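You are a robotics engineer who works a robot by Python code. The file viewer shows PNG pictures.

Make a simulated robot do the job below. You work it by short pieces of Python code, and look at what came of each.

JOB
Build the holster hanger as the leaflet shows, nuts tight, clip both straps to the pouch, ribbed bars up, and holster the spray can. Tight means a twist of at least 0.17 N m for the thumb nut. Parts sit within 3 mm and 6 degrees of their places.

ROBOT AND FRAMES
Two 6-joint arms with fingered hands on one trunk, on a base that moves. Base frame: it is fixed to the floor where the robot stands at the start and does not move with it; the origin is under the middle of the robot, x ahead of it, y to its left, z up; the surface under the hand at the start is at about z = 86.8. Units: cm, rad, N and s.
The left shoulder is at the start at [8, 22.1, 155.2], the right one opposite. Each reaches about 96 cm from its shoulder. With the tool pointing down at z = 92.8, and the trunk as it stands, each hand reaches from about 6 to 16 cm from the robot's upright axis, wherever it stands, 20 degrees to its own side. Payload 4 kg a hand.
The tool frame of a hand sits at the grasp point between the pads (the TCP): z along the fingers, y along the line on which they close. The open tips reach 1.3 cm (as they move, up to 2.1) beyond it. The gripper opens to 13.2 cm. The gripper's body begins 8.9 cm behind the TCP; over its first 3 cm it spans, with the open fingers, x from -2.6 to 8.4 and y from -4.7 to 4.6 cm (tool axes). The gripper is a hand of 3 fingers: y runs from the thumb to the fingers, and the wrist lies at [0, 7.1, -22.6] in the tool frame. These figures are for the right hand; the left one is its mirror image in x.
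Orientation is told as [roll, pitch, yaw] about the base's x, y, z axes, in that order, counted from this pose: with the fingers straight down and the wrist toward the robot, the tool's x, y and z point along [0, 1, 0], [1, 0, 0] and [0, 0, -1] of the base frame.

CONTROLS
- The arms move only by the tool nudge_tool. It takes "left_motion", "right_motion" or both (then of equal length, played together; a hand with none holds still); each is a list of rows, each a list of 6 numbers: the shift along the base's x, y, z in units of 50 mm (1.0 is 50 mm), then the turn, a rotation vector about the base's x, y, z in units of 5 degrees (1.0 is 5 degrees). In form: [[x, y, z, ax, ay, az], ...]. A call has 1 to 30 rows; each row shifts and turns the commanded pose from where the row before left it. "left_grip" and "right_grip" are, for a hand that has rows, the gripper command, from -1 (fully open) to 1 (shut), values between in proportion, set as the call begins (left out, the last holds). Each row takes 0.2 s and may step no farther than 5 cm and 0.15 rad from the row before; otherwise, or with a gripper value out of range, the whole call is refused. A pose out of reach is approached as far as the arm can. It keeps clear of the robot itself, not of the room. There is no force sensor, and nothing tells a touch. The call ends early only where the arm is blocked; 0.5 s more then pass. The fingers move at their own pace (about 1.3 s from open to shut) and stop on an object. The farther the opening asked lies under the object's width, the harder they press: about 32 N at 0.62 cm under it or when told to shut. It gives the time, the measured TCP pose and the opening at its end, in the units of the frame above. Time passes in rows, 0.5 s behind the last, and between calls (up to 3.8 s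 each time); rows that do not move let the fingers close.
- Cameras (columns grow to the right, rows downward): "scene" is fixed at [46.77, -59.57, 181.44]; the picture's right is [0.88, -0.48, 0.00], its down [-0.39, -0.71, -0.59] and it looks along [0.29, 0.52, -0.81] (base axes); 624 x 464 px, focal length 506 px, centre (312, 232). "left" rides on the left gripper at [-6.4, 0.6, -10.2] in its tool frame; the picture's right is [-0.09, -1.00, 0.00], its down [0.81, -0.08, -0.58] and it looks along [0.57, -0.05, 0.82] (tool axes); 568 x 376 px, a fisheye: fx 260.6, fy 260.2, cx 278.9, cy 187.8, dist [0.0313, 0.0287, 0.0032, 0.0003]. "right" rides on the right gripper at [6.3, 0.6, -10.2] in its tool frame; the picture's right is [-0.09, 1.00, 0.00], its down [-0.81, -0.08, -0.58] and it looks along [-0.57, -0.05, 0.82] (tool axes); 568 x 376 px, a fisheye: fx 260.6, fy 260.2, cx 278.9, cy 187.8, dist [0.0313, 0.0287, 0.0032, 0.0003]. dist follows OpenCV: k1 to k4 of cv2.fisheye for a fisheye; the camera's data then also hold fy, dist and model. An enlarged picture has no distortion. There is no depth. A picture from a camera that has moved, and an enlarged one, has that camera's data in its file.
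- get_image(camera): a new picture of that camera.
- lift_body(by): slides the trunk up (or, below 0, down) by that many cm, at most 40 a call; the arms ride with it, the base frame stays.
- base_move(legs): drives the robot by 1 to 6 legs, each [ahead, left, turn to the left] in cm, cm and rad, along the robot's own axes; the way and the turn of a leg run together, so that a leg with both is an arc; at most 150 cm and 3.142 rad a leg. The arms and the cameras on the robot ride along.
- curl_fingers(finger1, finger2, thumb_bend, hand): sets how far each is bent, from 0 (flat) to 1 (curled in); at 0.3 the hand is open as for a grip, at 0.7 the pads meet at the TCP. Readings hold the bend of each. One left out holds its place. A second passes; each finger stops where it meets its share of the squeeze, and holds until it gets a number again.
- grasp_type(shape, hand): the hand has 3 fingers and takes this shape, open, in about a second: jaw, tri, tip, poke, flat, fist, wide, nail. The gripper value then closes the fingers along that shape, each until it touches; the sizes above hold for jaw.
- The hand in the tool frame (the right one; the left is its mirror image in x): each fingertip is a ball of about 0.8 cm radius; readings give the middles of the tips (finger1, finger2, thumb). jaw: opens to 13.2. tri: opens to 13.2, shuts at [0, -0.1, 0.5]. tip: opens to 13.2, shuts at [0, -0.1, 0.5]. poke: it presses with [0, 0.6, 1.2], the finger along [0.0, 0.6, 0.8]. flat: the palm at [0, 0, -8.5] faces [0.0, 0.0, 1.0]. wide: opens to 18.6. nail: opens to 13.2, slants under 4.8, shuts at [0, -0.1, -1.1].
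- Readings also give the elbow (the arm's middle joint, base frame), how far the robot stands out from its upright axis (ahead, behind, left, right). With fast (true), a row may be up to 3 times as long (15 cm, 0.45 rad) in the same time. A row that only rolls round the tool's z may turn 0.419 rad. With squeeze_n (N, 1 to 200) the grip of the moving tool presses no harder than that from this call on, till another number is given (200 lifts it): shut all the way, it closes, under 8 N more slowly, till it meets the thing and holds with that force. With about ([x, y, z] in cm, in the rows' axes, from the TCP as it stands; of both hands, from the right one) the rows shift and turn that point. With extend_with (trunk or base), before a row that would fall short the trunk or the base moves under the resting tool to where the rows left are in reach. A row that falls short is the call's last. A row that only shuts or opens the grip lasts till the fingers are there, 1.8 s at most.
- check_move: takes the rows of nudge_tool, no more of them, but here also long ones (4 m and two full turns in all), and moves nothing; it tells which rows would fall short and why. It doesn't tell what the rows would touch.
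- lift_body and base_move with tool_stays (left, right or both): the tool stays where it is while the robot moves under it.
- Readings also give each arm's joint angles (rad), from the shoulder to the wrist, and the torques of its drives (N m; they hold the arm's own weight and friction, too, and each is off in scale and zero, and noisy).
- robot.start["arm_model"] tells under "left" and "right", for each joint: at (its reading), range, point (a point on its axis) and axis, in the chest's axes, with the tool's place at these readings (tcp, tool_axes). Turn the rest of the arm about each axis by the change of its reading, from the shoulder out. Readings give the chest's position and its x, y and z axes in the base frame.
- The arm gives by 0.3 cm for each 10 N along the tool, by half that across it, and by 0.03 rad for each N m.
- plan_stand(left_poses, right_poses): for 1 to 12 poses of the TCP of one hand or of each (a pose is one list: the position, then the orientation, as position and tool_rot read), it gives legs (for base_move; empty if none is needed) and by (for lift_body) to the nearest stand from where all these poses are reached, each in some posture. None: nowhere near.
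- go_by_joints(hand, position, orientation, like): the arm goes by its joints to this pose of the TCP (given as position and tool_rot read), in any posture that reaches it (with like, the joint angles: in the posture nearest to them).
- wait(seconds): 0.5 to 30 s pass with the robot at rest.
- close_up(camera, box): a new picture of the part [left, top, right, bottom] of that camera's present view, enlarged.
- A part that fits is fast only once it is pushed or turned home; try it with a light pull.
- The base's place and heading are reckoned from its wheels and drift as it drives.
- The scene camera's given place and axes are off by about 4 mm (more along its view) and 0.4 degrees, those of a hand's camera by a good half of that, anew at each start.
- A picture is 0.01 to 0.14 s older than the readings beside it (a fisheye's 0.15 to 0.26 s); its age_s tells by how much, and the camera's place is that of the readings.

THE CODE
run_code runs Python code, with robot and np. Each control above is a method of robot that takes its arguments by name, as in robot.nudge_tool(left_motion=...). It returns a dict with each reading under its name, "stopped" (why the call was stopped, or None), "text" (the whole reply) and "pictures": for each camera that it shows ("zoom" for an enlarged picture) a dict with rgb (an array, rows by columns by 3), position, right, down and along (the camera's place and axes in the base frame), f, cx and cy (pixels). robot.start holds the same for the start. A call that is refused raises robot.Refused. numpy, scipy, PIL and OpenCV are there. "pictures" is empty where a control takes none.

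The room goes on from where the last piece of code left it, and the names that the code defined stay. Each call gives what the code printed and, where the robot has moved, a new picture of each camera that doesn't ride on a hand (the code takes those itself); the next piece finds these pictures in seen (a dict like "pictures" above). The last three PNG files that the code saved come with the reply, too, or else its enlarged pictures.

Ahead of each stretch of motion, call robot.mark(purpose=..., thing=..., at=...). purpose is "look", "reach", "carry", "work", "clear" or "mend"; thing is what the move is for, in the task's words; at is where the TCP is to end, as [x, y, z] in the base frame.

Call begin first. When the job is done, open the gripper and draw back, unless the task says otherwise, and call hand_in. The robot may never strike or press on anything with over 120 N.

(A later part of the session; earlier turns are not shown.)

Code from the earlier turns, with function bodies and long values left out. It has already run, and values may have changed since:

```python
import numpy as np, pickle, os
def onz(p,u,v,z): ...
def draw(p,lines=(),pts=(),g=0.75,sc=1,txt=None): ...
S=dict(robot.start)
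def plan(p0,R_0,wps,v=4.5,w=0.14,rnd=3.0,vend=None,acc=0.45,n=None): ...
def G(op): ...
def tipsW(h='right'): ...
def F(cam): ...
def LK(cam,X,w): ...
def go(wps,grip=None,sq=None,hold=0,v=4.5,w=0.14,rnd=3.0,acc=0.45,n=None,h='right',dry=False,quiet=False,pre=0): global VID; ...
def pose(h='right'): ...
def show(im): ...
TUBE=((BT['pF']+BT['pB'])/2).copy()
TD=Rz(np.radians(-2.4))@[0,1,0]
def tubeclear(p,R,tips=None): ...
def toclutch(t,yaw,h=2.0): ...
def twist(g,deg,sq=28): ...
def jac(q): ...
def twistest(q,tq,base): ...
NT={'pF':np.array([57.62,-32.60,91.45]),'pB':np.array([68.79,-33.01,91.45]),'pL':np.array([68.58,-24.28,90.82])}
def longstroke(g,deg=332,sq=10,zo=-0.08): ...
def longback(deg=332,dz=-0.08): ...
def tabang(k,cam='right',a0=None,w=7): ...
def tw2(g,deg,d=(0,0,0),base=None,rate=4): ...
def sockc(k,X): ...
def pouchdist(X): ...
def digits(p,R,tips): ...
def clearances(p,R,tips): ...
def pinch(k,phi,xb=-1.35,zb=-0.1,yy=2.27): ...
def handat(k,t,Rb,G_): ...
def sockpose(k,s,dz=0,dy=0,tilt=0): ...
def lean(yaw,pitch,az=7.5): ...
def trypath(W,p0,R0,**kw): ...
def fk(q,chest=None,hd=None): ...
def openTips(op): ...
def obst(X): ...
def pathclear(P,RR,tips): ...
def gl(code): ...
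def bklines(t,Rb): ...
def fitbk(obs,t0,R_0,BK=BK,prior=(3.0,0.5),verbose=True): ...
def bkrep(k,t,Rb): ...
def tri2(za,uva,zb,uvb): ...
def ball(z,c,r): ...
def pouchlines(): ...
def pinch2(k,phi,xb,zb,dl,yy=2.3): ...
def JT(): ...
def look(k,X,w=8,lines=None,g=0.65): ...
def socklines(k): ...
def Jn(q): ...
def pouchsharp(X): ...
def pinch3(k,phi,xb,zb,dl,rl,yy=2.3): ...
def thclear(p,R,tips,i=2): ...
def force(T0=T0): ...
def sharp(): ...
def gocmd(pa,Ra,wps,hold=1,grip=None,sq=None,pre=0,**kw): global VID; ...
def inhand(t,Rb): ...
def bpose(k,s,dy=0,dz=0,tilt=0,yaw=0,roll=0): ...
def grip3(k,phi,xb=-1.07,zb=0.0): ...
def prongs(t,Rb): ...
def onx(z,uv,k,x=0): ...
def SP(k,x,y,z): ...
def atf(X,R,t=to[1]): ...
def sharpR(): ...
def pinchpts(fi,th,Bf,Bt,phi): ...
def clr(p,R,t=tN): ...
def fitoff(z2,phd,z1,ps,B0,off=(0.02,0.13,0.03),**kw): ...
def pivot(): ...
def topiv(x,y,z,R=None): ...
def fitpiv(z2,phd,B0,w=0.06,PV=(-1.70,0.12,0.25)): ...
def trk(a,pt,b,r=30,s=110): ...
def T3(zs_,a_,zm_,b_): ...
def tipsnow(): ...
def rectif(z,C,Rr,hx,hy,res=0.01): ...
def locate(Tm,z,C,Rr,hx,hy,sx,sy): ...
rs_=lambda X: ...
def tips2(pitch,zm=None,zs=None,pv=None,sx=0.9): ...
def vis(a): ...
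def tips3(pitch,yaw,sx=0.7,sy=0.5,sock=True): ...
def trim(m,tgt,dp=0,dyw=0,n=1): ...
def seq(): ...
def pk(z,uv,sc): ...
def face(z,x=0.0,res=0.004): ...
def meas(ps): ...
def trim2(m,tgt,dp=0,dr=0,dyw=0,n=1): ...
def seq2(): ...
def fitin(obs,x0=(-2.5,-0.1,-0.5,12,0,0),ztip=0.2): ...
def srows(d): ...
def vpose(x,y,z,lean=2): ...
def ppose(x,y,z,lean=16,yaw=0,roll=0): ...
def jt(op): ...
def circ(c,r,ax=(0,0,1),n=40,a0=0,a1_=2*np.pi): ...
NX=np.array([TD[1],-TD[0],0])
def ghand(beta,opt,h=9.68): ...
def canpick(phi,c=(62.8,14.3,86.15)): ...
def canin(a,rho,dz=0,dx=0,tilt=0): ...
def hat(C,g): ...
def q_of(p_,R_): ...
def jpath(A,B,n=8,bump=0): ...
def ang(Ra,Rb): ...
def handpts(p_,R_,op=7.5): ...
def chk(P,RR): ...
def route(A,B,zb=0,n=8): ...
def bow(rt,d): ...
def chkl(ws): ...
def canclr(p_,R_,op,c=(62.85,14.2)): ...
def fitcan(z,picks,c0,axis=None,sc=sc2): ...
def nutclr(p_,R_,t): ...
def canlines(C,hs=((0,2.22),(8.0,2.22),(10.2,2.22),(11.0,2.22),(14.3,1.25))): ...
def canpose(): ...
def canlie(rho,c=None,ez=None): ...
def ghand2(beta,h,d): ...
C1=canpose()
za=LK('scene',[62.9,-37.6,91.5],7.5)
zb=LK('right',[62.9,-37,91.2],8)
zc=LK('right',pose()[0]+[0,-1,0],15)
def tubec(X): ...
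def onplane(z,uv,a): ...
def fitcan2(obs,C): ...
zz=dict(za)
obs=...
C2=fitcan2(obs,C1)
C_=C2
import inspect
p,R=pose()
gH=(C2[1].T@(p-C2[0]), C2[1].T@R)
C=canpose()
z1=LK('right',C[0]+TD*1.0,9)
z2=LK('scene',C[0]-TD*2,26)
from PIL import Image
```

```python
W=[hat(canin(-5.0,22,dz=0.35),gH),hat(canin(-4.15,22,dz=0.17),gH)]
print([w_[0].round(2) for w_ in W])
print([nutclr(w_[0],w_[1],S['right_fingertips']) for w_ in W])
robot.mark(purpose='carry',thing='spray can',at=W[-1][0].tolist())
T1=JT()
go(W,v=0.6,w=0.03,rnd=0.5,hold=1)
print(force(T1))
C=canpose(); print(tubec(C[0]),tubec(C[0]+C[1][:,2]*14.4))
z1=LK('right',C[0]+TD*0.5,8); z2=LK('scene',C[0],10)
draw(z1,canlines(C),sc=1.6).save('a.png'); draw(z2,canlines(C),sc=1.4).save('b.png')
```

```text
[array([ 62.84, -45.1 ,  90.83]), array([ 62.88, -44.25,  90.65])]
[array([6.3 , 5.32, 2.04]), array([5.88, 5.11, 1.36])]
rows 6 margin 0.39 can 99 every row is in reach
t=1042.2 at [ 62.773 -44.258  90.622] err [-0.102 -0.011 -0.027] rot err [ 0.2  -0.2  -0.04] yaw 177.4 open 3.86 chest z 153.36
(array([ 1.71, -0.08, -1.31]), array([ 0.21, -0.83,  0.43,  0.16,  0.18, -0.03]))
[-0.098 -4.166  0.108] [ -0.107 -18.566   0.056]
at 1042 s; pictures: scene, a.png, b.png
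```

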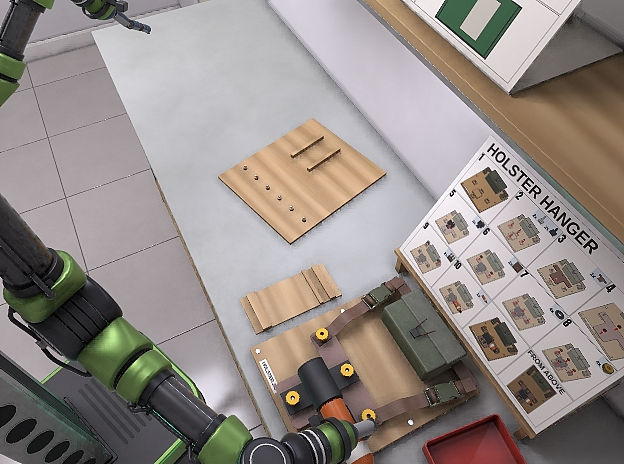

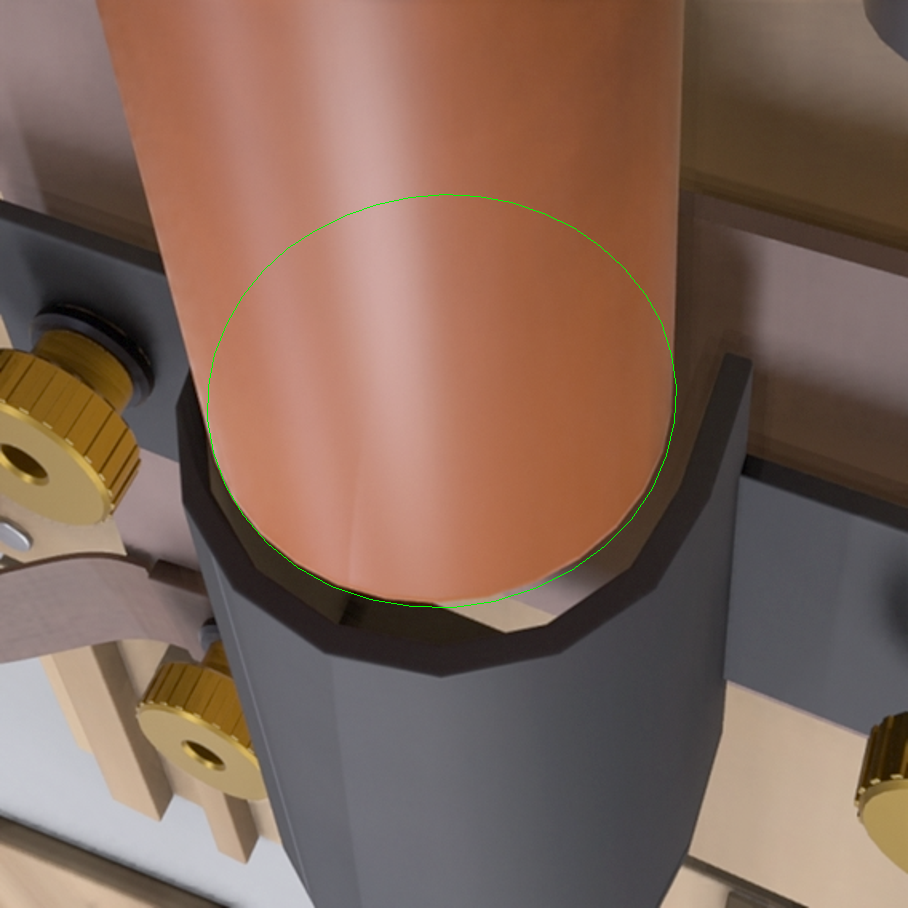

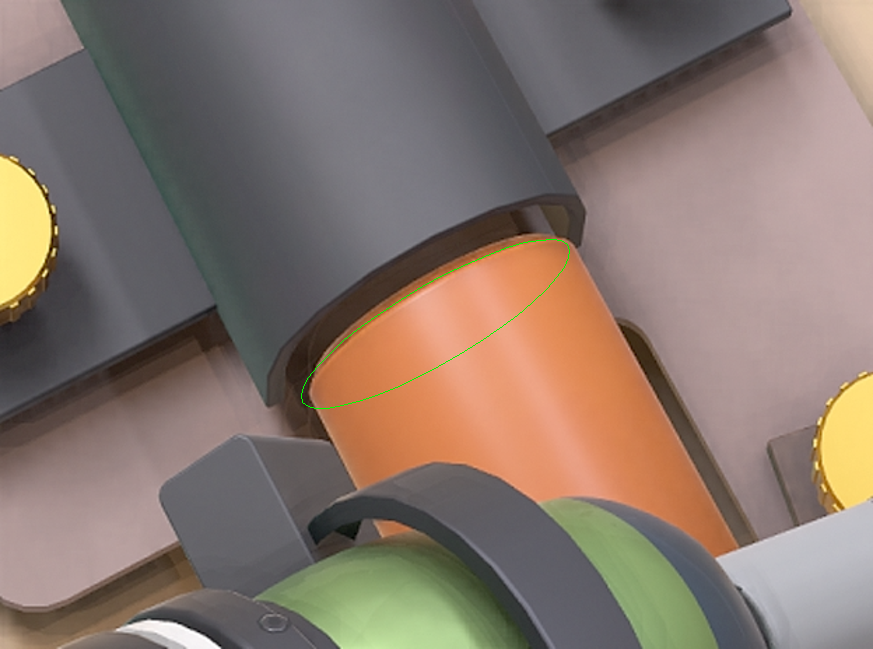

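```python
C=canpose()
Ls=[circ(C[0],2.22,C[1][:,2],n=90),circ(C[0]+TD*0.45,2.22,C[1][:,2],n=90),circ(TUBE+TD*-3.72+[0,0,0.08],2.35,TD,n=90)]
draw(z1,Ls,sc=1.7,g=0.55).save('a.png'); draw(z2,Ls,sc=1.6,g=0.55).save('b.png')
```

```text
at 1042 s; pictures: a.png, b.png
```

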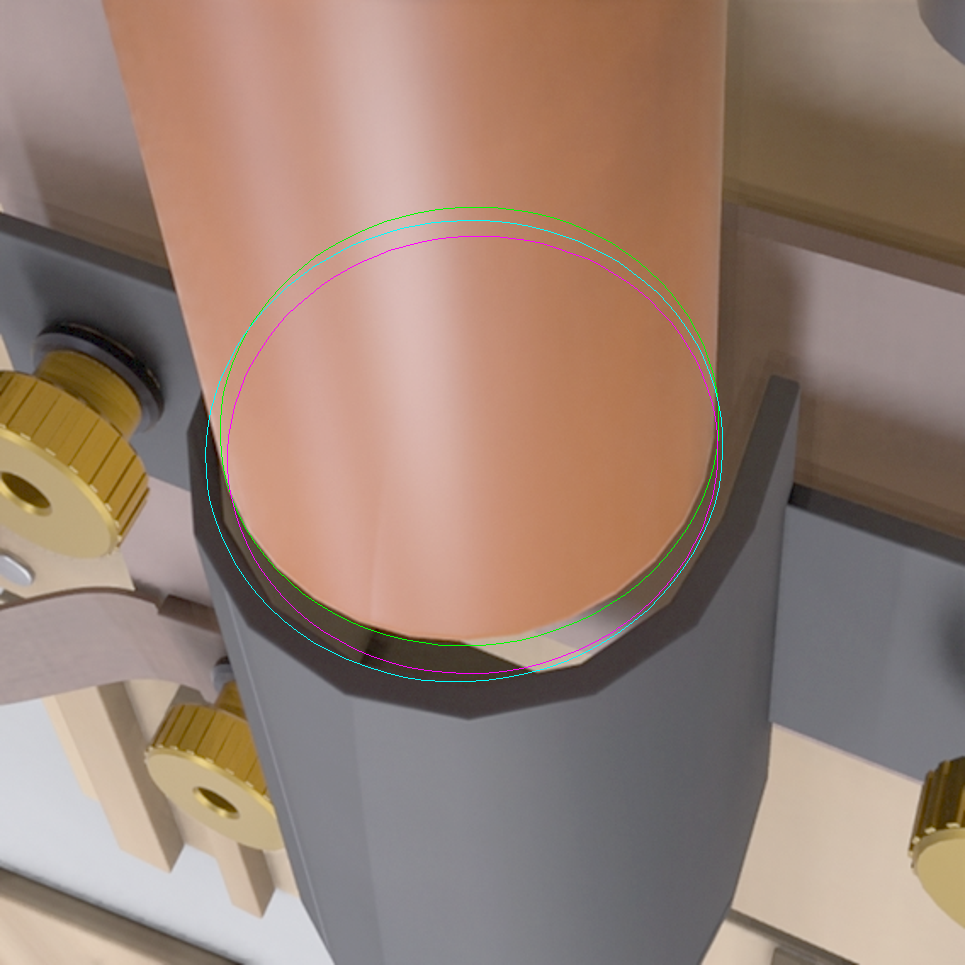

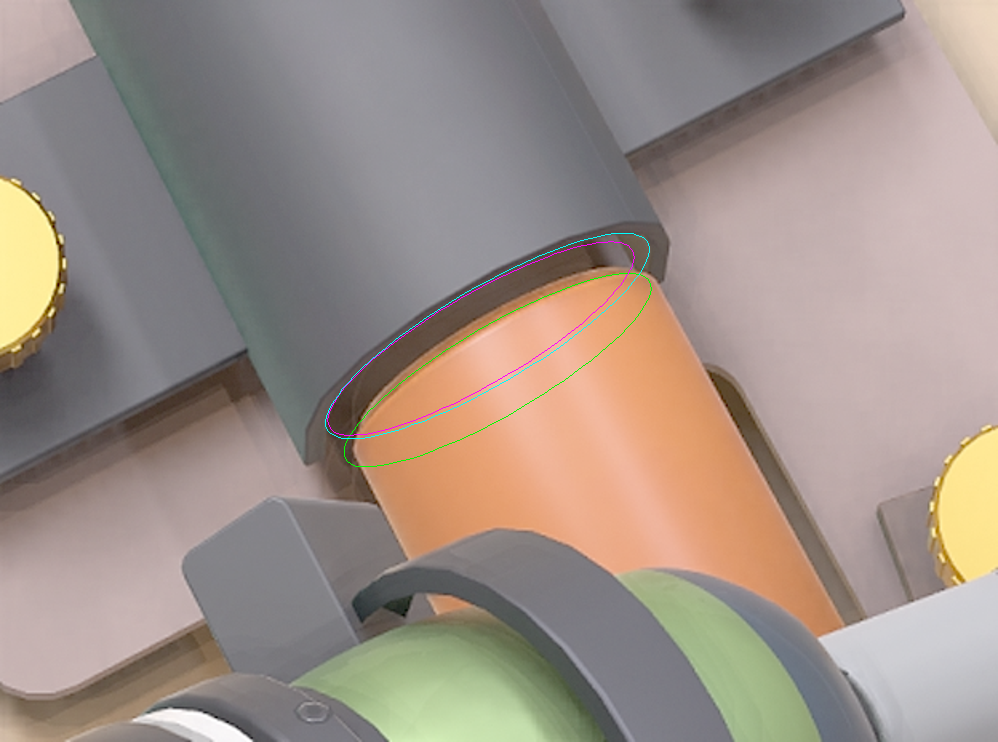

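```python
W=[hat(canin(-2.8,22,dz=0.15,dx=-0.04),gH)]
T1=JT()
go(W,v=0.4,w=0.03,hold=1)
print(force(T1))
C=canpose(); print(tubec(C[0]),tubec(C[0]+C[1][:,2]*14.4),nutclr(*pose(),S['right_fingertips']))
z1=LK('right',C[0]-TD*3,13); z2=LK('scene',C[0]-TD*3,16)
draw(z1,canlines(C),sc=1.6).save('a.png'); draw(z2,canlines(C),sc=1.4).save('b.png')
```

```text
rows 7 margin 0.4 can 99 every row is in reach
t=1043.8 at [ 62.872 -42.873  90.557] err [-0.02   0.024 -0.072] rot err [ 0.16 -0.22 -0.  ] yaw 177.4 open 3.89 chest z 153.36
(array([ 0.65 , -0.431,  0.323]), array([-0.27,  0.26,  0.1 , -0.12, -0.1 , -0.08]))
[-0.061 -2.778  0.039] [ -0.062 -17.178  -0.004] [5.28 5.05 0.52]
at 1044 s; pictures: scene, a.png, b.png
```

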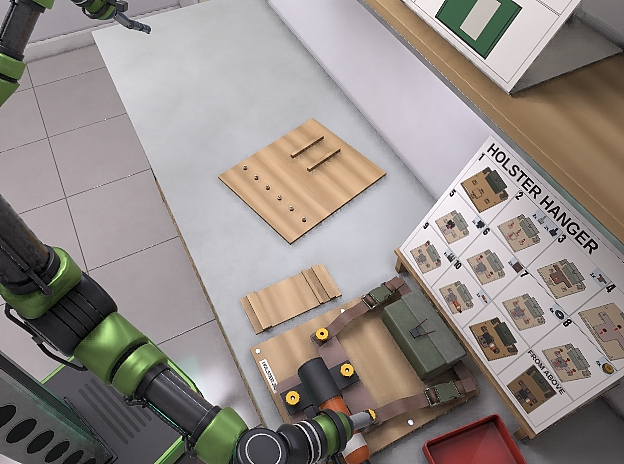

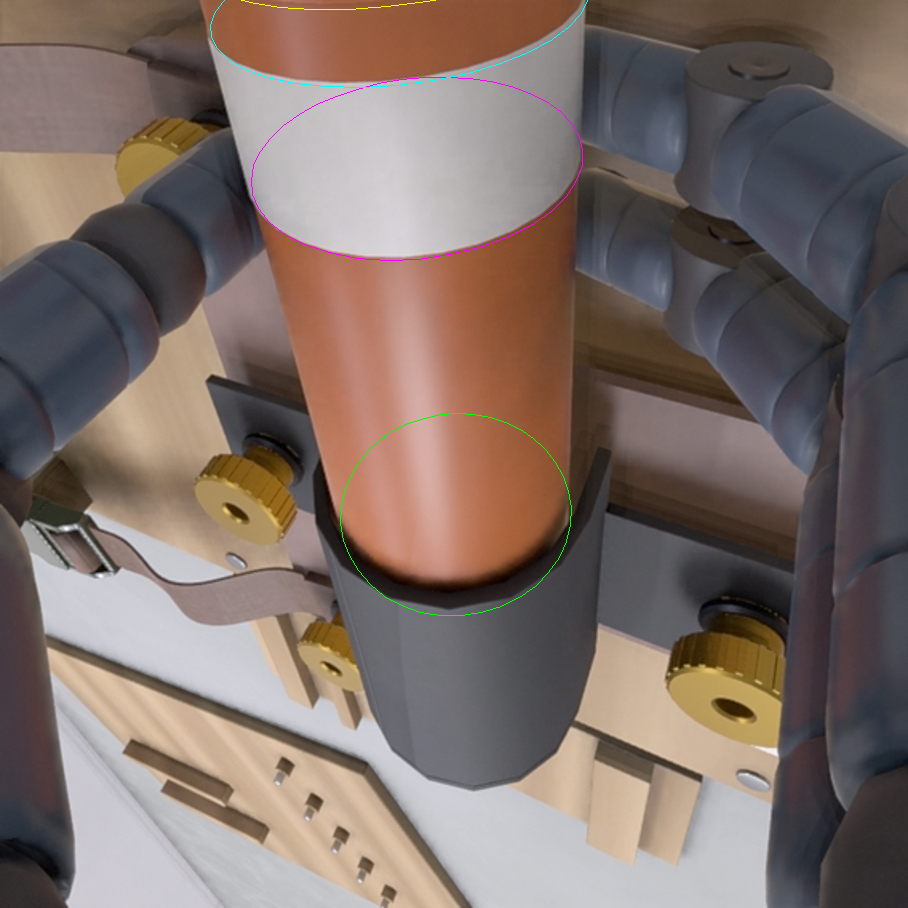

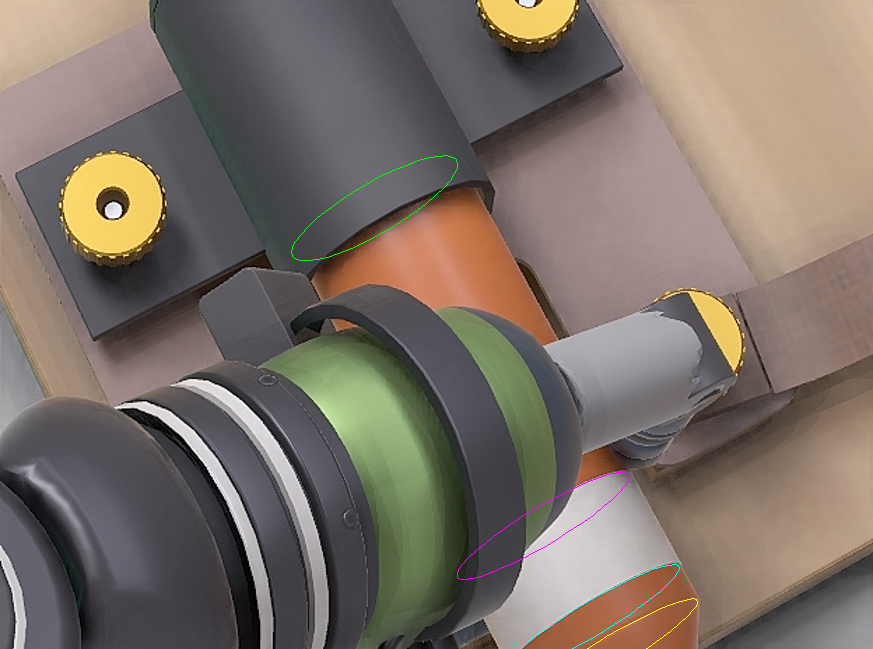

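```python
tips=S['right_fingertips']; print(tips)
def rep(a,rho,g=gH,tips=tips,dz=0.14,dx=-0.02):
    p_,R_=hat(canin(a,rho,dz=dz,dx=dx),g); T=p_+np.array(tips)@R_.T
    low=[min(c[2]-r for c,r in d) for d in digits(p_,R_,tips)]
    print(a,rho,p_.round(2),'nut',nutclr(p_,R_,tips),'tube %.2f'%tubeclear(p_,R_,tips),'low',np.round(low,2),'tips a',np.round([tubec(t)[1] for t in T],2),'x',np.round([tubec(t)[0] for t in T],2))
for a,rho in[(-2.8,22),(-2,22),(-1.5,22),(-1,22),(-0.5,20),(0,16),(0.4,12),(0.8,10),(1.2,10),(1.2,14),(1.2,18),(1.2,22),(1.4,10)]: rep(a,rho)
print(NT)
```

```text
[[1.26, 2.6, 0.51], [-1.23, 2.76, 0.52], [0.01, -2.67, 0.33]]
-2.8 22 [ 62.91 -42.9   90.62] nut [5.25 5.01 0.52] tube 4.15 low [88.17 88.19 90.52] tips a [-11.29  -8.8  -10.05] x [-1.95 -2.13  2.73]
-2 22 [ 62.95 -42.1   90.62] nut [5.03 5.06 0.29] tube 3.35 low [88.17 88.19 90.52] tips a [-10.49  -8.    -9.25] x [-1.95 -2.13  2.73]
-1.5 22 [ 62.97 -41.6   90.62] nut [4.93 5.14 0.26] tube 2.85 low [88.17 88.19 90.52] tips a [-9.99 -7.5  -8.75] x [-1.95 -2.13  2.73]
-1 22 [ 62.99 -41.1   90.62] nut [4.86 4.89 0.31] tube 2.35 low [88.17 88.19 90.52] tips a [-9.49 -7.   -8.25] x [-1.95 -2.13  2.73]
-0.5 20 [ 63.   -40.6   90.61] nut [4.9  4.39 0.41] tube 1.85 low [88.24 88.27 90.42] tips a [-8.99 -6.5  -7.75] x [-2.01 -2.19  2.75]
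0 16 [ 63.  -40.1  90.6] nut [5.03 3.89 0.56] tube 1.35 low [88.38 88.42 90.23] tips a [-8.49 -6.   -7.25] x [-2.14 -2.31  2.77]
0.4 12 [ 62.99 -39.7   90.59] nut [5.17 3.51 0.68] tube 0.96 low [88.53 88.59 90.03] tips a [-8.09 -5.6  -6.85] x [-2.25 -2.42  2.79]
0.8 10 [ 63.   -39.3   90.58] nut [5.27 3.12 0.91] tube 0.56 low [88.61 88.67 89.93] tips a [-7.69 -5.2  -6.45] x [-2.3  -2.47  2.79]
1.2 10 [ 63.02 -38.9   90.58] nut [5.21 2.73 1.21] tube 0.16 low [88.61 88.67 89.93] tips a [-7.29 -4.8  -6.05] x [-2.3  -2.47  2.79]
1.2 14 [ 63.04 -38.9   90.59] nut [5.19 2.7  1.3 ] tube 0.15 low [88.46 88.5  90.13] tips a [-7.29 -4.8  -6.05] x [-2.19 -2.37  2.78]
1.2 18 [ 63.06 -38.9   90.61] nut [5.13 2.7  1.4 ] tube 0.15 low [88.31 88.34 90.32] tips a [-7.29 -4.8  -6.05] x [-2.08 -2.25  2.76]
1.2 22 [ 63.08 -38.9   90.62] nut [5.   2.7  1.46] tube 0.15 low [88.17 88.19 90.52] tips a [-7.29 -4.8  -6.05] x [-1.95 -2.13  2.73]
1.4 10 [ 63.03 -38.7   90.58] nut [5.02 2.53 1.36] tube -0.04 low [88.61 88.67 89.93] tips a [-7.09 -4.6  -5.85] x [-2.3  -2.47  2.79]
{'pF': array([ 57.62, -32.6 ,  91.45]), 'pB': array([ 68.79, -33.01,  91.45]), 'pL': array([ 68.58, -24.28,  90.82]), 'pR': array([ 67.81, -41.88,  90.8 ])}
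at 1044 s; pictures: none, as the robot has not moved
```

```python
W=[hat(canin(a,r,dz=0.14,dx=-0.02),gH) for a,r in[(-0.9,22),(0.2,14),(1.05,9)]]
robot.mark(purpose='carry',thing='spray can',at=W[-1][0].tolist())
T1=JT()
go(W,v=0.6,w=0.06,rnd=0.3,hold=1)
print(force(T1),S['right_fingertips'])
C=canpose(); print(tubec(C[0]),tubec(C[0]+C[1][:,2]*14.4),nutclr(*pose(),S['right_fingertips']),tubeclear(*pose()))
z1=LK('right',C[0]-TD*8,14); z2=LK('scene',C[0]-TD*6,20)
draw(z1,canlines(C),sc=1.6).save('a.png'); draw(z2,canlines(C),sc=1.4).save('b.png')
```

```text
rows 10 margin 0.41 can 99 every row is in reach
t=1046.0 at [ 63.045 -39.     90.586] err [0.04  0.048 0.003] rot err [-0.04 -0.21  0.16] yaw 177.7 open 3.26 chest z 153.36
(array([-1.744, -0.626,  0.728]), array([-0.56, -0.36,  0.62, -0.14,  0.11,  0.12])) [[1.16, 2.15, 0.3], [-1.19, 2.26, 0.39], [-0.02, -2.24, 0.31]]
[-0.004  1.1    0.079] [  0.037 -13.3     0.086] [4.93 3.01 1.33] 0.3041307270310081
at 1046 s; pictures: scene, a.png, b.png
```

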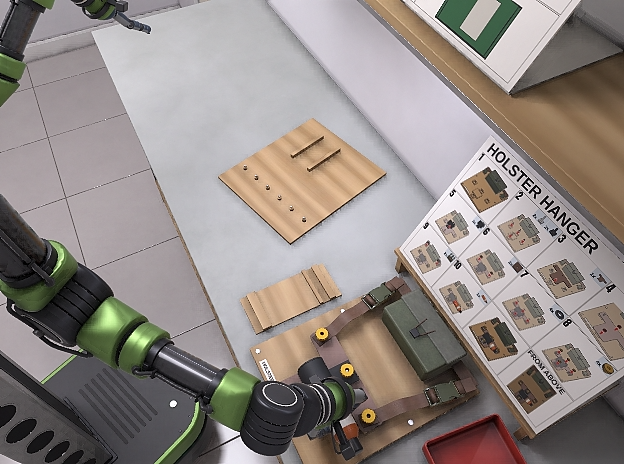

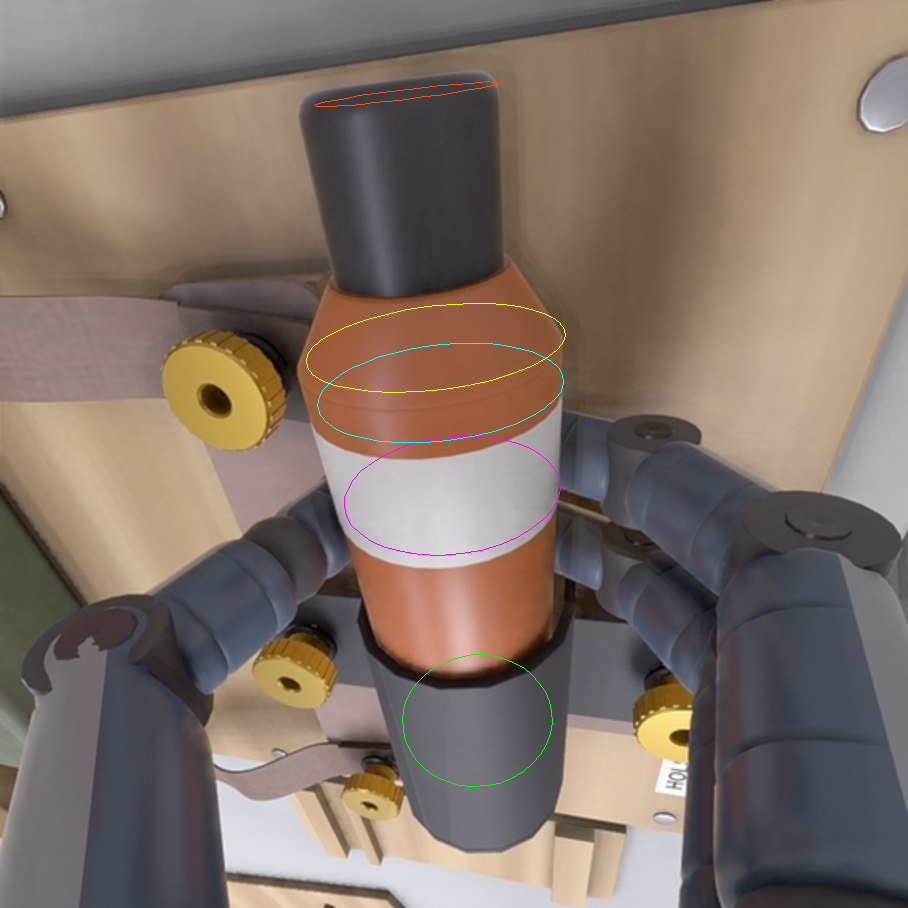

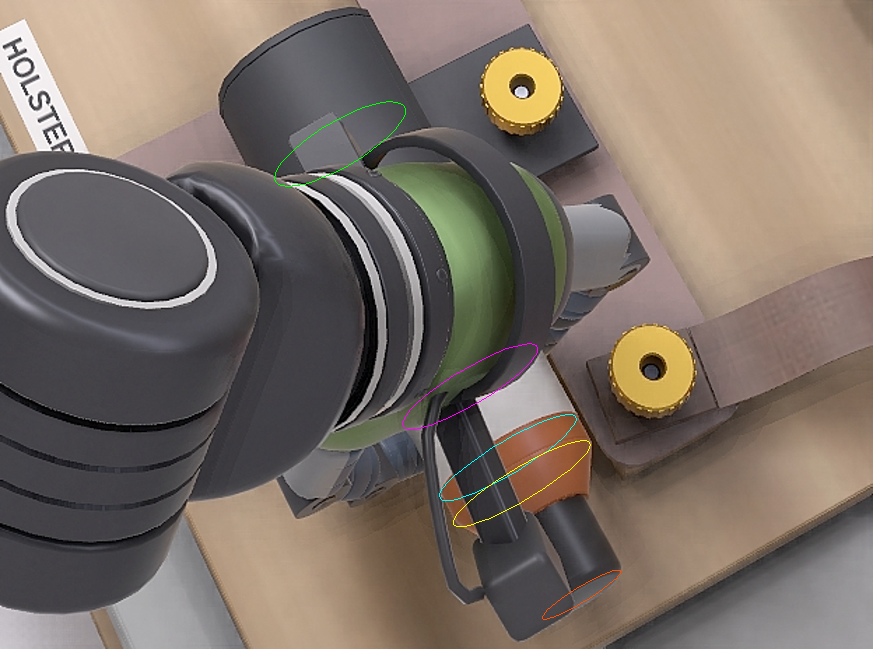

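```python
za=LK('right',C[0]-TD*10.5,10); zb=LK('scene',C[0]-TD*11.5,9); zc=LK('right',C[0]-TD*5,9)
draw(za,canlines(C),sc=1.7).save('a.png'); draw(zb,canlines(C),sc=1.6).save('b.png')
draw(zc,[circ(TUBE+TD*-3.72+[0,0,0.08],2.35,TD,n=90),circ(TUBE+TD*-3.72+[0,0,0.08],2.65,TD,n=90)],sc=1.7,g=0.55).save('c.png')
print(S['right_bend'],JT(),T1)
```

```text
[0.62, 0.62, 0.6] [-0.97 10.33  0.03  8.24  0.72  0.04  0.03] [ 0.36 10.73 -0.15  7.8   0.57 -0.05 -0.15]
at 1046 s; pictures: a.png, b.png, c.png
```

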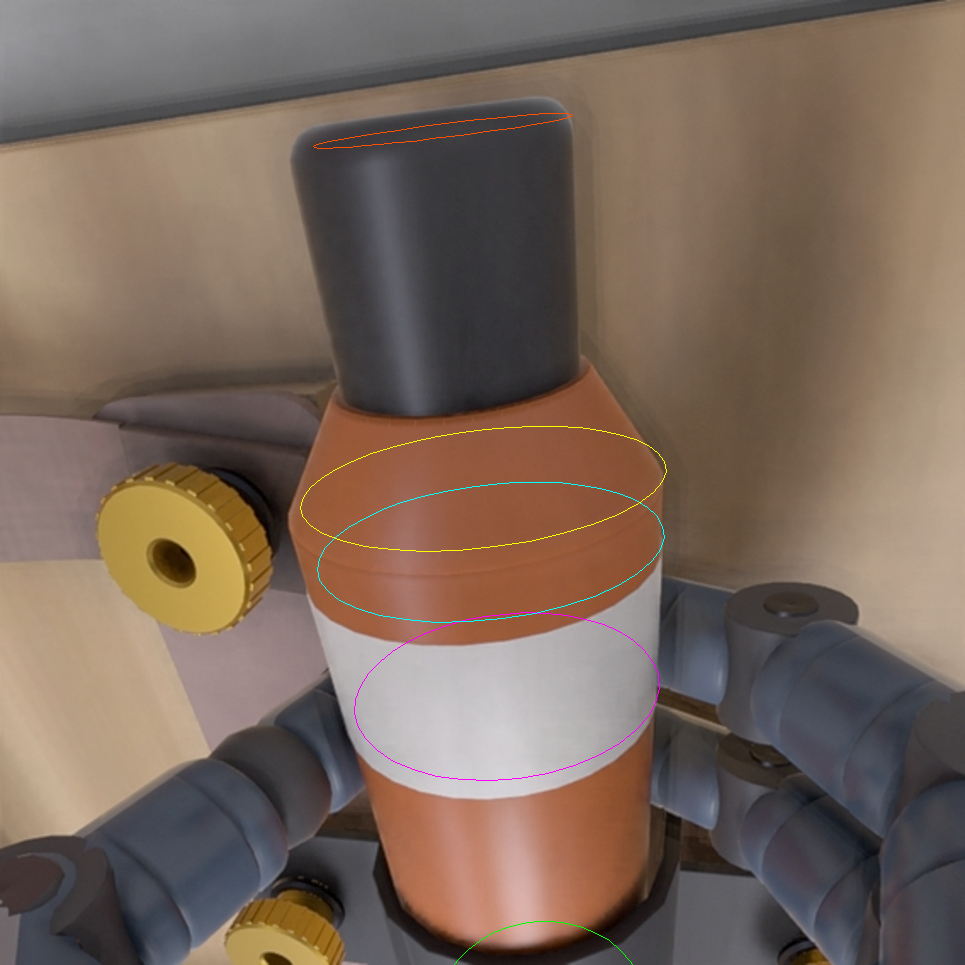

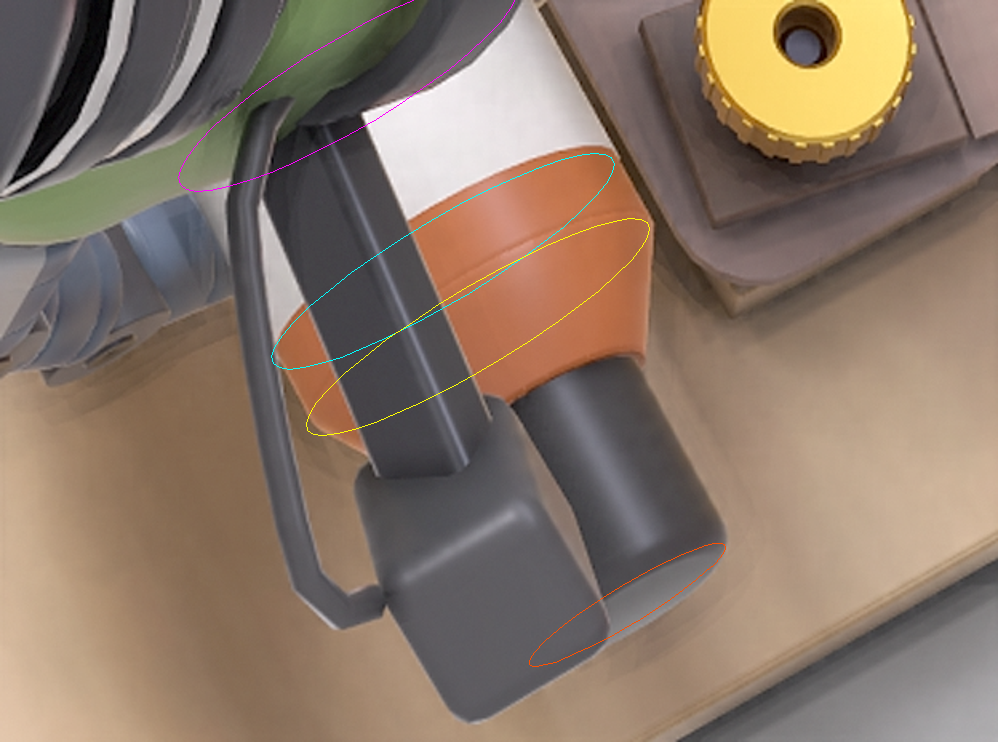

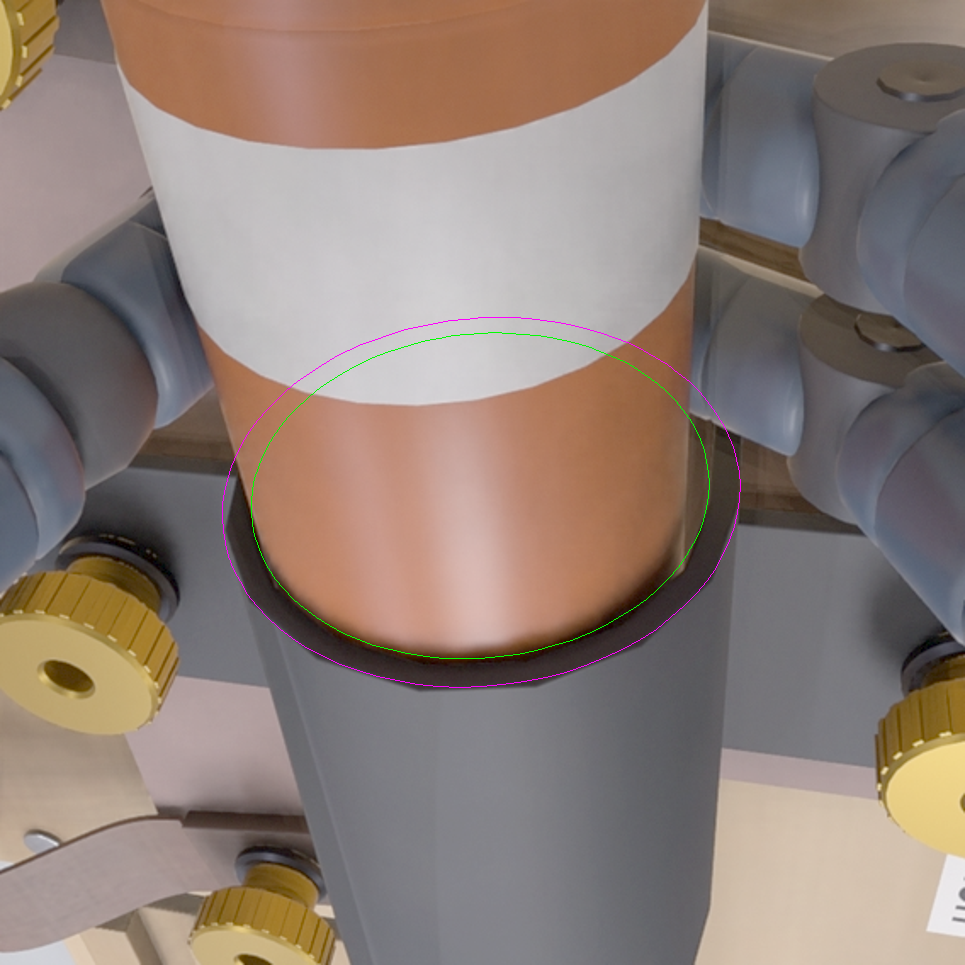

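```python
obs=[(za,1.7,{(10.27,2.22):[(325,617),(380,640),(450,645),(520,636),(590,615),(640,588)],(8.09,2.22):[(365,765),(410,788),(485,799),(560,787),(620,760),(648,728)],(11.08,2.22):[(330,565),(420,577),(520,564),(600,538)]}),
     (zb,1.6,{(10.27,2.22):[(420,216),(470,185),(520,162),(570,147),(600,146),(290,318)],(11.08,2.22):[(470,269),(530,237),(600,214)]})]
C3=fitcan2(obs,C)
for h_ in(0,4.8,7.3,10,14.4): print(h_,tubec(C3[0]+C3[1][:,2]*h_).round(2))
g2=ghand2(0,9.9,0.0)
for op in(4.45,5.0):
  print('op',op)
  for a,rho in[(1.1,14),(1.1,18),(1.1,22),(2,18),(3,18),(3.9,18),(3.9,14)]: rep(a,rho,g2,jt(op-0.1),dz=0.08,dx=0)
```

```text
[ 0.4  0.2  0.5  1.1  0.9  0.3  1.3  0.2  0.3  0.2  0.9  0.2  1.   1.   0.1  0.5  0.9  0.   0.1  0.4  1.   0.5  1.1  1.2  0.1 -0.   0.  -0.1 -0.4  0. ]
0 [-0.02  1.11  0.04]
4.8 [-0.01 -3.68  0.25]
7.3 [ 0.   -6.18  0.36]
10 [ 0.01 -8.88  0.48]
14.4 [  0.03 -13.27   0.68]
op 4.45
1.1 14 [ 62.75 -41.64  91.27] nut [5.78 5.39 0.13] tube 2.96 low [89.23 89.23 90.68] tips a [-10.   -7.6  -8.8] x [-2.81 -2.81  3.04]
1.1 18 [ 62.72 -41.64  91.27] nut [5.72 5.37 0.33] tube 2.96 low [89.03 89.03 90.89] tips a [-10.   -7.6  -8.8] x [-2.75 -2.75  2.98]
1.1 22 [ 62.69 -41.63  91.26] nut [5.65 5.36 0.54] tube 2.96 low [88.84 88.84 91.09] tips a [-10.   -7.6  -8.8] x [-2.68 -2.68  2.9 ]
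2 18 [ 62.75 -40.74  91.27] nut [5.64 4.47 0.46] tube 2.06 low [89.03 89.03 90.89] tips a [-9.1 -6.7 -7.9] x [-2.75 -2.75  2.98]
3 18 [ 62.8  -39.74  91.27] nut [5.67 3.48 0.89] tube 1.06 low [89.03 89.03 90.89] tips a [-8.1 -5.7 -6.9] x [-2.75 -2.75  2.98]
3.9 18 [ 62.83 -38.84  91.27] nut [4.97 2.58 1.49] tube 0.17 low [89.03 89.03 90.89] tips a [-7.2 -4.8 -6. ] x [-2.75 -2.75  2.98]
3.9 14 [ 62.86 -38.84  91.27] nut [4.99 2.62 1.37] tube 0.17 low [89.23 89.23 90.68] tips a [-7.2 -4.8 -6. ] x [-2.81 -2.81  3.04]
op 5.0
1.1 14 [ 62.75 -41.64  91.27] nut [6.05 5.37 0.04] tube 2.98 low [89.16 89.16 90.74] tips a [-10.   -7.6  -8.8] x [-3.08 -3.08  3.31]
1.1 18 [ 62.72 -41.64  91.27] nut [5.98 5.36 0.27] tube 2.98 low [88.95 88.95 90.97] tips a [-10.   -7.6  -8.8] x [-3.01 -3.01  3.24]
1.1 22 [ 62.69 -41.63  91.26] nut [5.9  5.36 0.51] tube 2.97 low [88.74 88.74 91.2 ] tips a [-10.   -7.6  -8.8] x [-2.93 -2.93  3.16]
2 18 [ 62.75 -40.74  91.27] nut [5.9  4.46 0.38] tube 2.08 low [88.95 88.95 90.97] tips a [-9.1 -6.7 -7.9] x [-3.01 -3.01  3.24]
3 18 [ 62.8  -39.74  91.27] nut [5.86 3.46 0.8 ] tube 1.09 low [88.95 88.95 90.97] tips a [-8.1 -5.7 -6.9] x [-3.01 -3.01  3.24]
3.9 18 [ 62.83 -38.84  91.27] nut [4.96 2.56 1.39] tube 0.22 low [88.95 88.95 90.97] tips a [-7.2 -4.8 -6. ] x [-3.01 -3.01  3.24]
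3.9 14 [ 62.86 -38.84  91.27] nut [4.97 2.59 1.26] tube 0.25 low [89.16 89.16 90.74] tips a [-7.2 -4.8 -6. ] x [-3.08 -3.08  3.31]
at 1046 s; pictures: none, as the robot has not moved
```

```python
g2=ghand2(0,9.85,0.1)
p,R=pose()
Wt=hat(canin(1.1,21,dz=0.02),g2)
Wm=hat(canin(1.1,18,dz=0.04),ghand2(0,8.0,0.2))
P,RR=plan(p,R,[Wm,Wt],v=1.0,w=0.08,rnd=0.5)
for p_,R_ in zip(P,RR.as_matrix()):
    t_=jt(4.9); print(p_.round(2),nutclr(p_,R_,t_),round(tubeclear(p_,R_,t_),2),np.round([min(c[2]-r for c,r in d) for d in digits(p_,R_,t_)],2),
      np.round([min(np.hypot(tubec(c)[0],tubec(c)[2])-2.22-r for c,r in d) for d in digits(p_,R_,t_)],2))
print(G(5.0))
```

```text
[ 63.05 -39.    90.59] [5.21 2.81 0.8 ] 0.33 [88.52 88.62 89.95] [0.2  0.18 0.36]
[ 63.   -39.19  90.7 ] [5.37 2.97 0.74] 0.52 [88.57 88.64 90.15] [0.19 0.18 0.32]
[ 62.9  -39.61  90.93] [5.75 3.35 0.6 ] 0.95 [88.66 88.68 90.58] [0.16 0.16 0.27]
[ 62.81 -40.47  91.07] [5.82 4.19 0.34] 1.81 [88.69 88.69 90.84] [0.15 0.15 0.25]
[ 62.76 -41.24  91.1 ] [5.85 4.96 0.27] 2.57 [88.65 88.65 90.94] [0.15 0.15 0.25]
[ 62.73 -41.59  91.11] [5.88 5.31 0.3 ] 2.92 [88.64 88.64 90.99] [0.15 0.15 0.25]
0.24242424242424243
at 1046 s; pictures: none, as the robot has not moved
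```

```python
robot.mark(purpose='reach',thing='spray can',at=Wt[0].tolist())
go([Wm,Wt],v=1.0,w=0.08,rnd=0.5,grip=G(5.0),pre=1,hold=0)
print(S['right_fingertips'])
C=canin(1.1,21,dz=0.06)
z1=LK('right',C[0]-TD*8,14); z2=LK('scene',C[0]-TD*7,18)
draw(z1,canlines(C),sc=1.6).save('a.png'); draw(z2,canlines(C),sc=1.4).save('b.png')
```

```text
rows 6 margin 0.47 can 99 every row is in reach
t=1048.8 at [ 62.735 -41.57   91.21 ] err [0.004 0.016 0.1  ] rot err [-0.25  0.25 -0.23] yaw 177.5 open 4.97 chest z 153.36
[[1.28, 3.26, 0.64], [-1.12, 3.29, 0.53], [0.07, -3.34, 0.42]]
at 1049 s; pictures: scene, a.png, b.png
```

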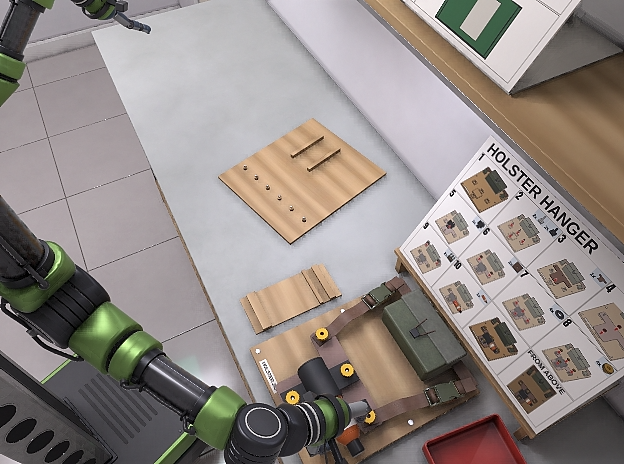

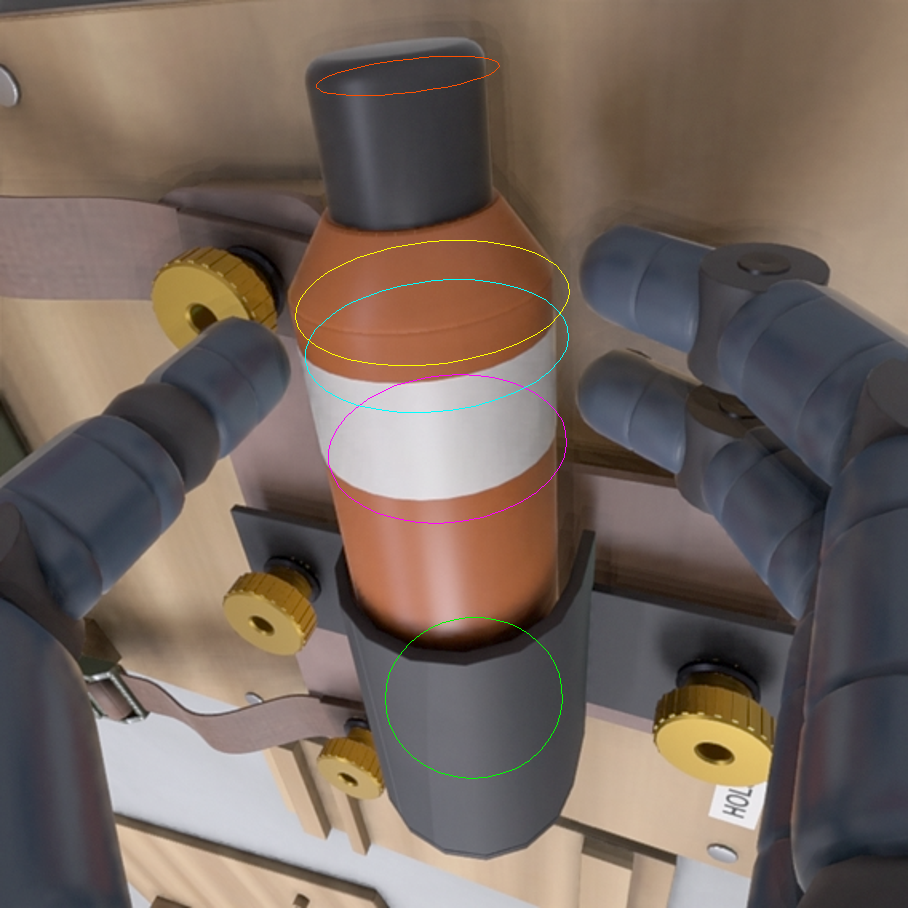

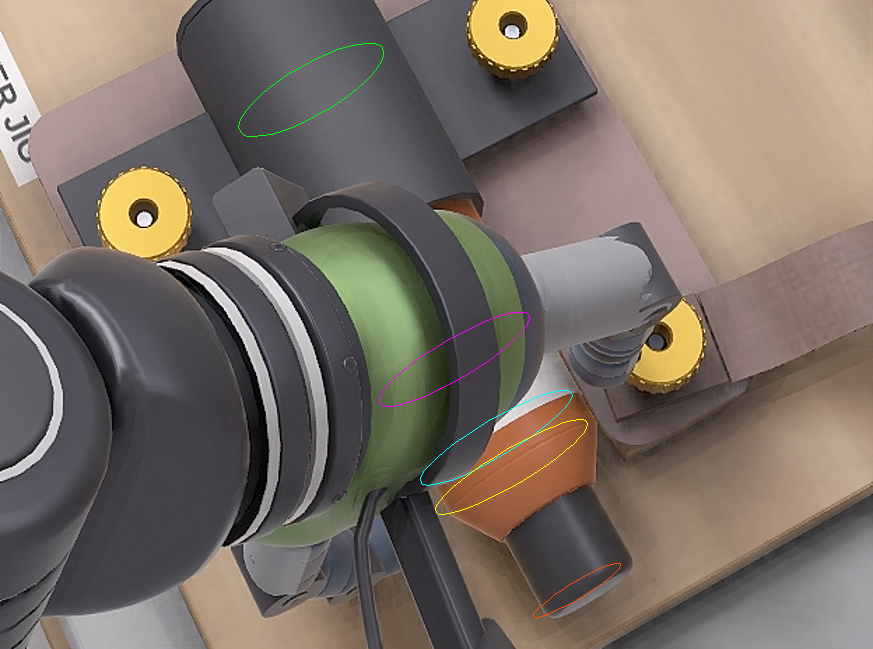

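```python
obs=[(z1,1.6,{(10.27,2.22):[(315,366),(350,378),(400,382),(450,377),(500,364),(540,343)],(8.09,2.22):[(335,474),(370,492),(420,499),(480,491),(520,474),(548,450)],(11.08,2.22):[(330,327),(390,334),(450,328),(510,310)]}),
     (z2,1.4,{(10.27,2.22):[(500,427),(530,409),(555,400),(575,398)]})]
C4=fitcan2(obs,canin(0.9,21,dz=0.06,tilt=1.0))
for h_ in(0,4.8,7.3,10,14.4): print(h_,tubec(C4[0]+C4[1][:,2]*h_).round(2))
print([tubec(t).round(2) for t in tipsW()])
draw(z1,canlines(C4,((0,2.22),(8.09,2.22),(10.27,2.22),(11.08,2.22),(14.43,1.2))),sc=1.6).save('a.png'); draw(z2,canlines(C4,((0,2.22),(8.09,2.22),(10.27,2.22),(11.08,2.22),(14.43,1.2))),sc=1.4).save('b.png')
```

```text
[0.6 0.3 0.9 1.3 1.  0.1 1.1 0.6 0.3 0.3 0.3 0.9 0.5 0.1 0.5 1.  2.6 3.2 0.5 4.1 0.3 0.4 0.5 0.4 0.2]
0 [0.11 1.06 0.2 ]
4.8 [ 0.21 -3.73 -0.07]
7.3 [ 0.26 -6.22 -0.22]
10 [ 0.32 -8.92 -0.37]
14.4 [  0.42 -13.31  -0.62]
[array([ -2.89, -10.01,  -1.36]), array([-2.94, -7.61, -1.28]), array([ 3.21, -8.81,  1.18])]
at 1049 s; pictures: a.png, b.png
```

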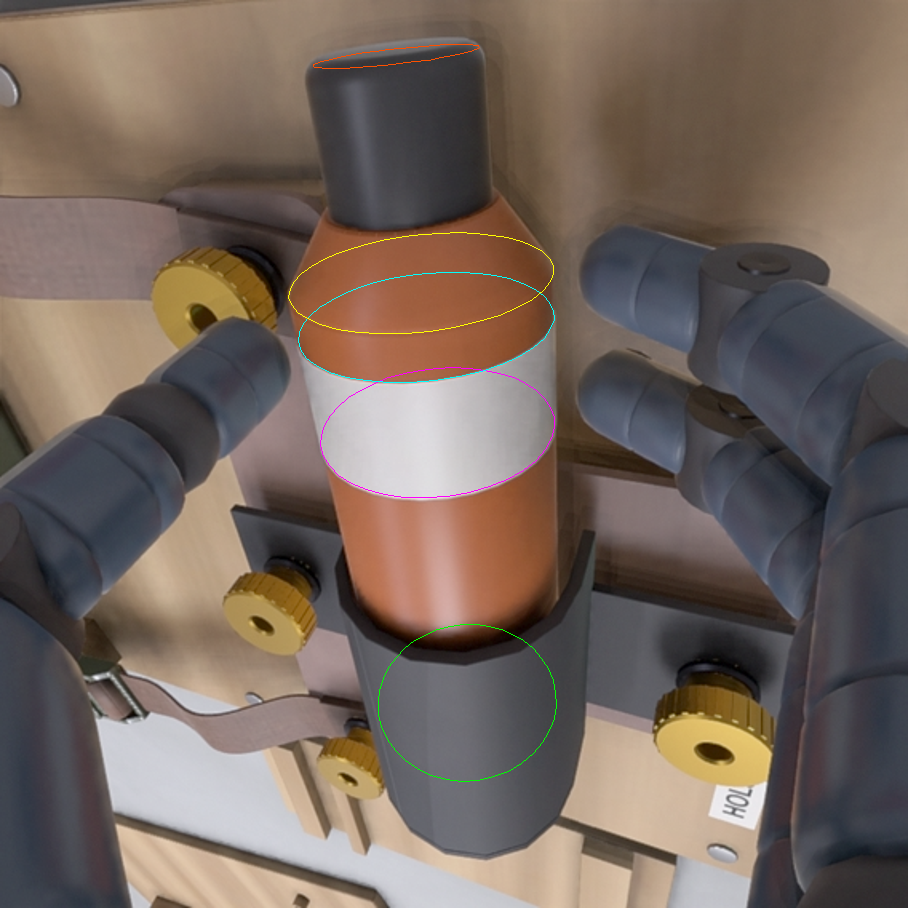

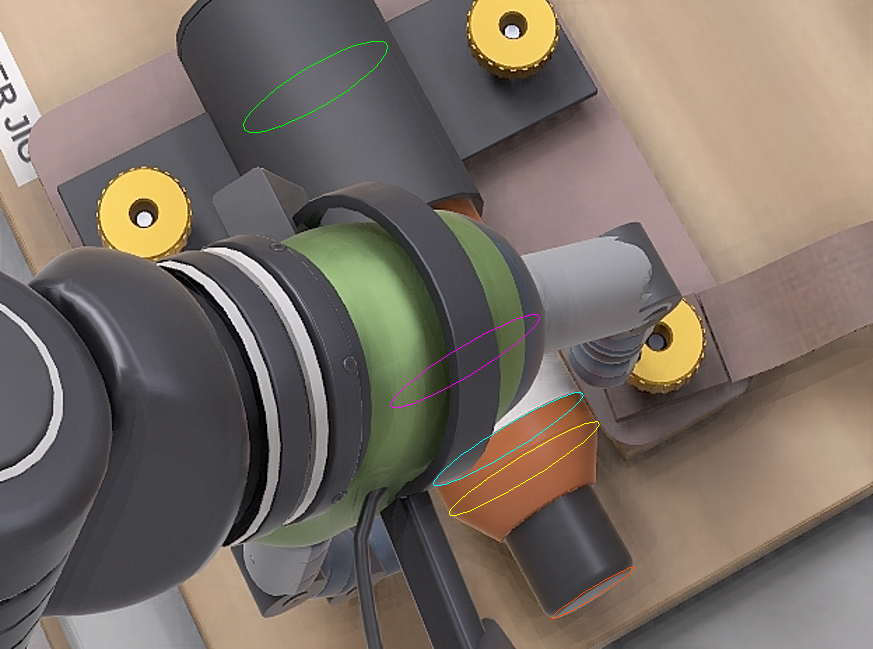

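```python
p,R=pose()
pg=p+NX*0.08-TD*0.15+np.array([0,0,-0.18])
go([(pg,R)],v=0.3,grip=1.0,sq=12,hold=2)
print(S['right_fingertips'],[tubec(t).round(2) for t in tipsW()])
p,R=pose(); gH=(C4[1].T@(p-C4[0]), C4[1].T@R)
z1=LK('right',C4[0]-TD*8,14)
draw(z1,canlines(C4,((0,2.22),(8.09,2.22),(10.27,2.22),(11.08,2.22),(14.43,1.2))),sc=1.6).save('a.png')
```

```text
rows 5 margin 0.47 can 99 every row is in reach
t=1050.1 at [ 62.785 -41.723  91.091] err [-0.024  0.001  0.061] rot err [0.06 0.07 0.01] yaw 177.5 open 3.83 chest z 153.34
[[1.23, 2.8, 0.63], [-1.2, 2.95, 0.49], [0.06, -2.76, 0.42]] [array([ -2.4 , -10.11,  -1.3 ]), array([-2.59, -7.68, -1.23]), array([ 2.73, -8.95,  0.85])]
at 1050 s; pictures: scene, a.png
```

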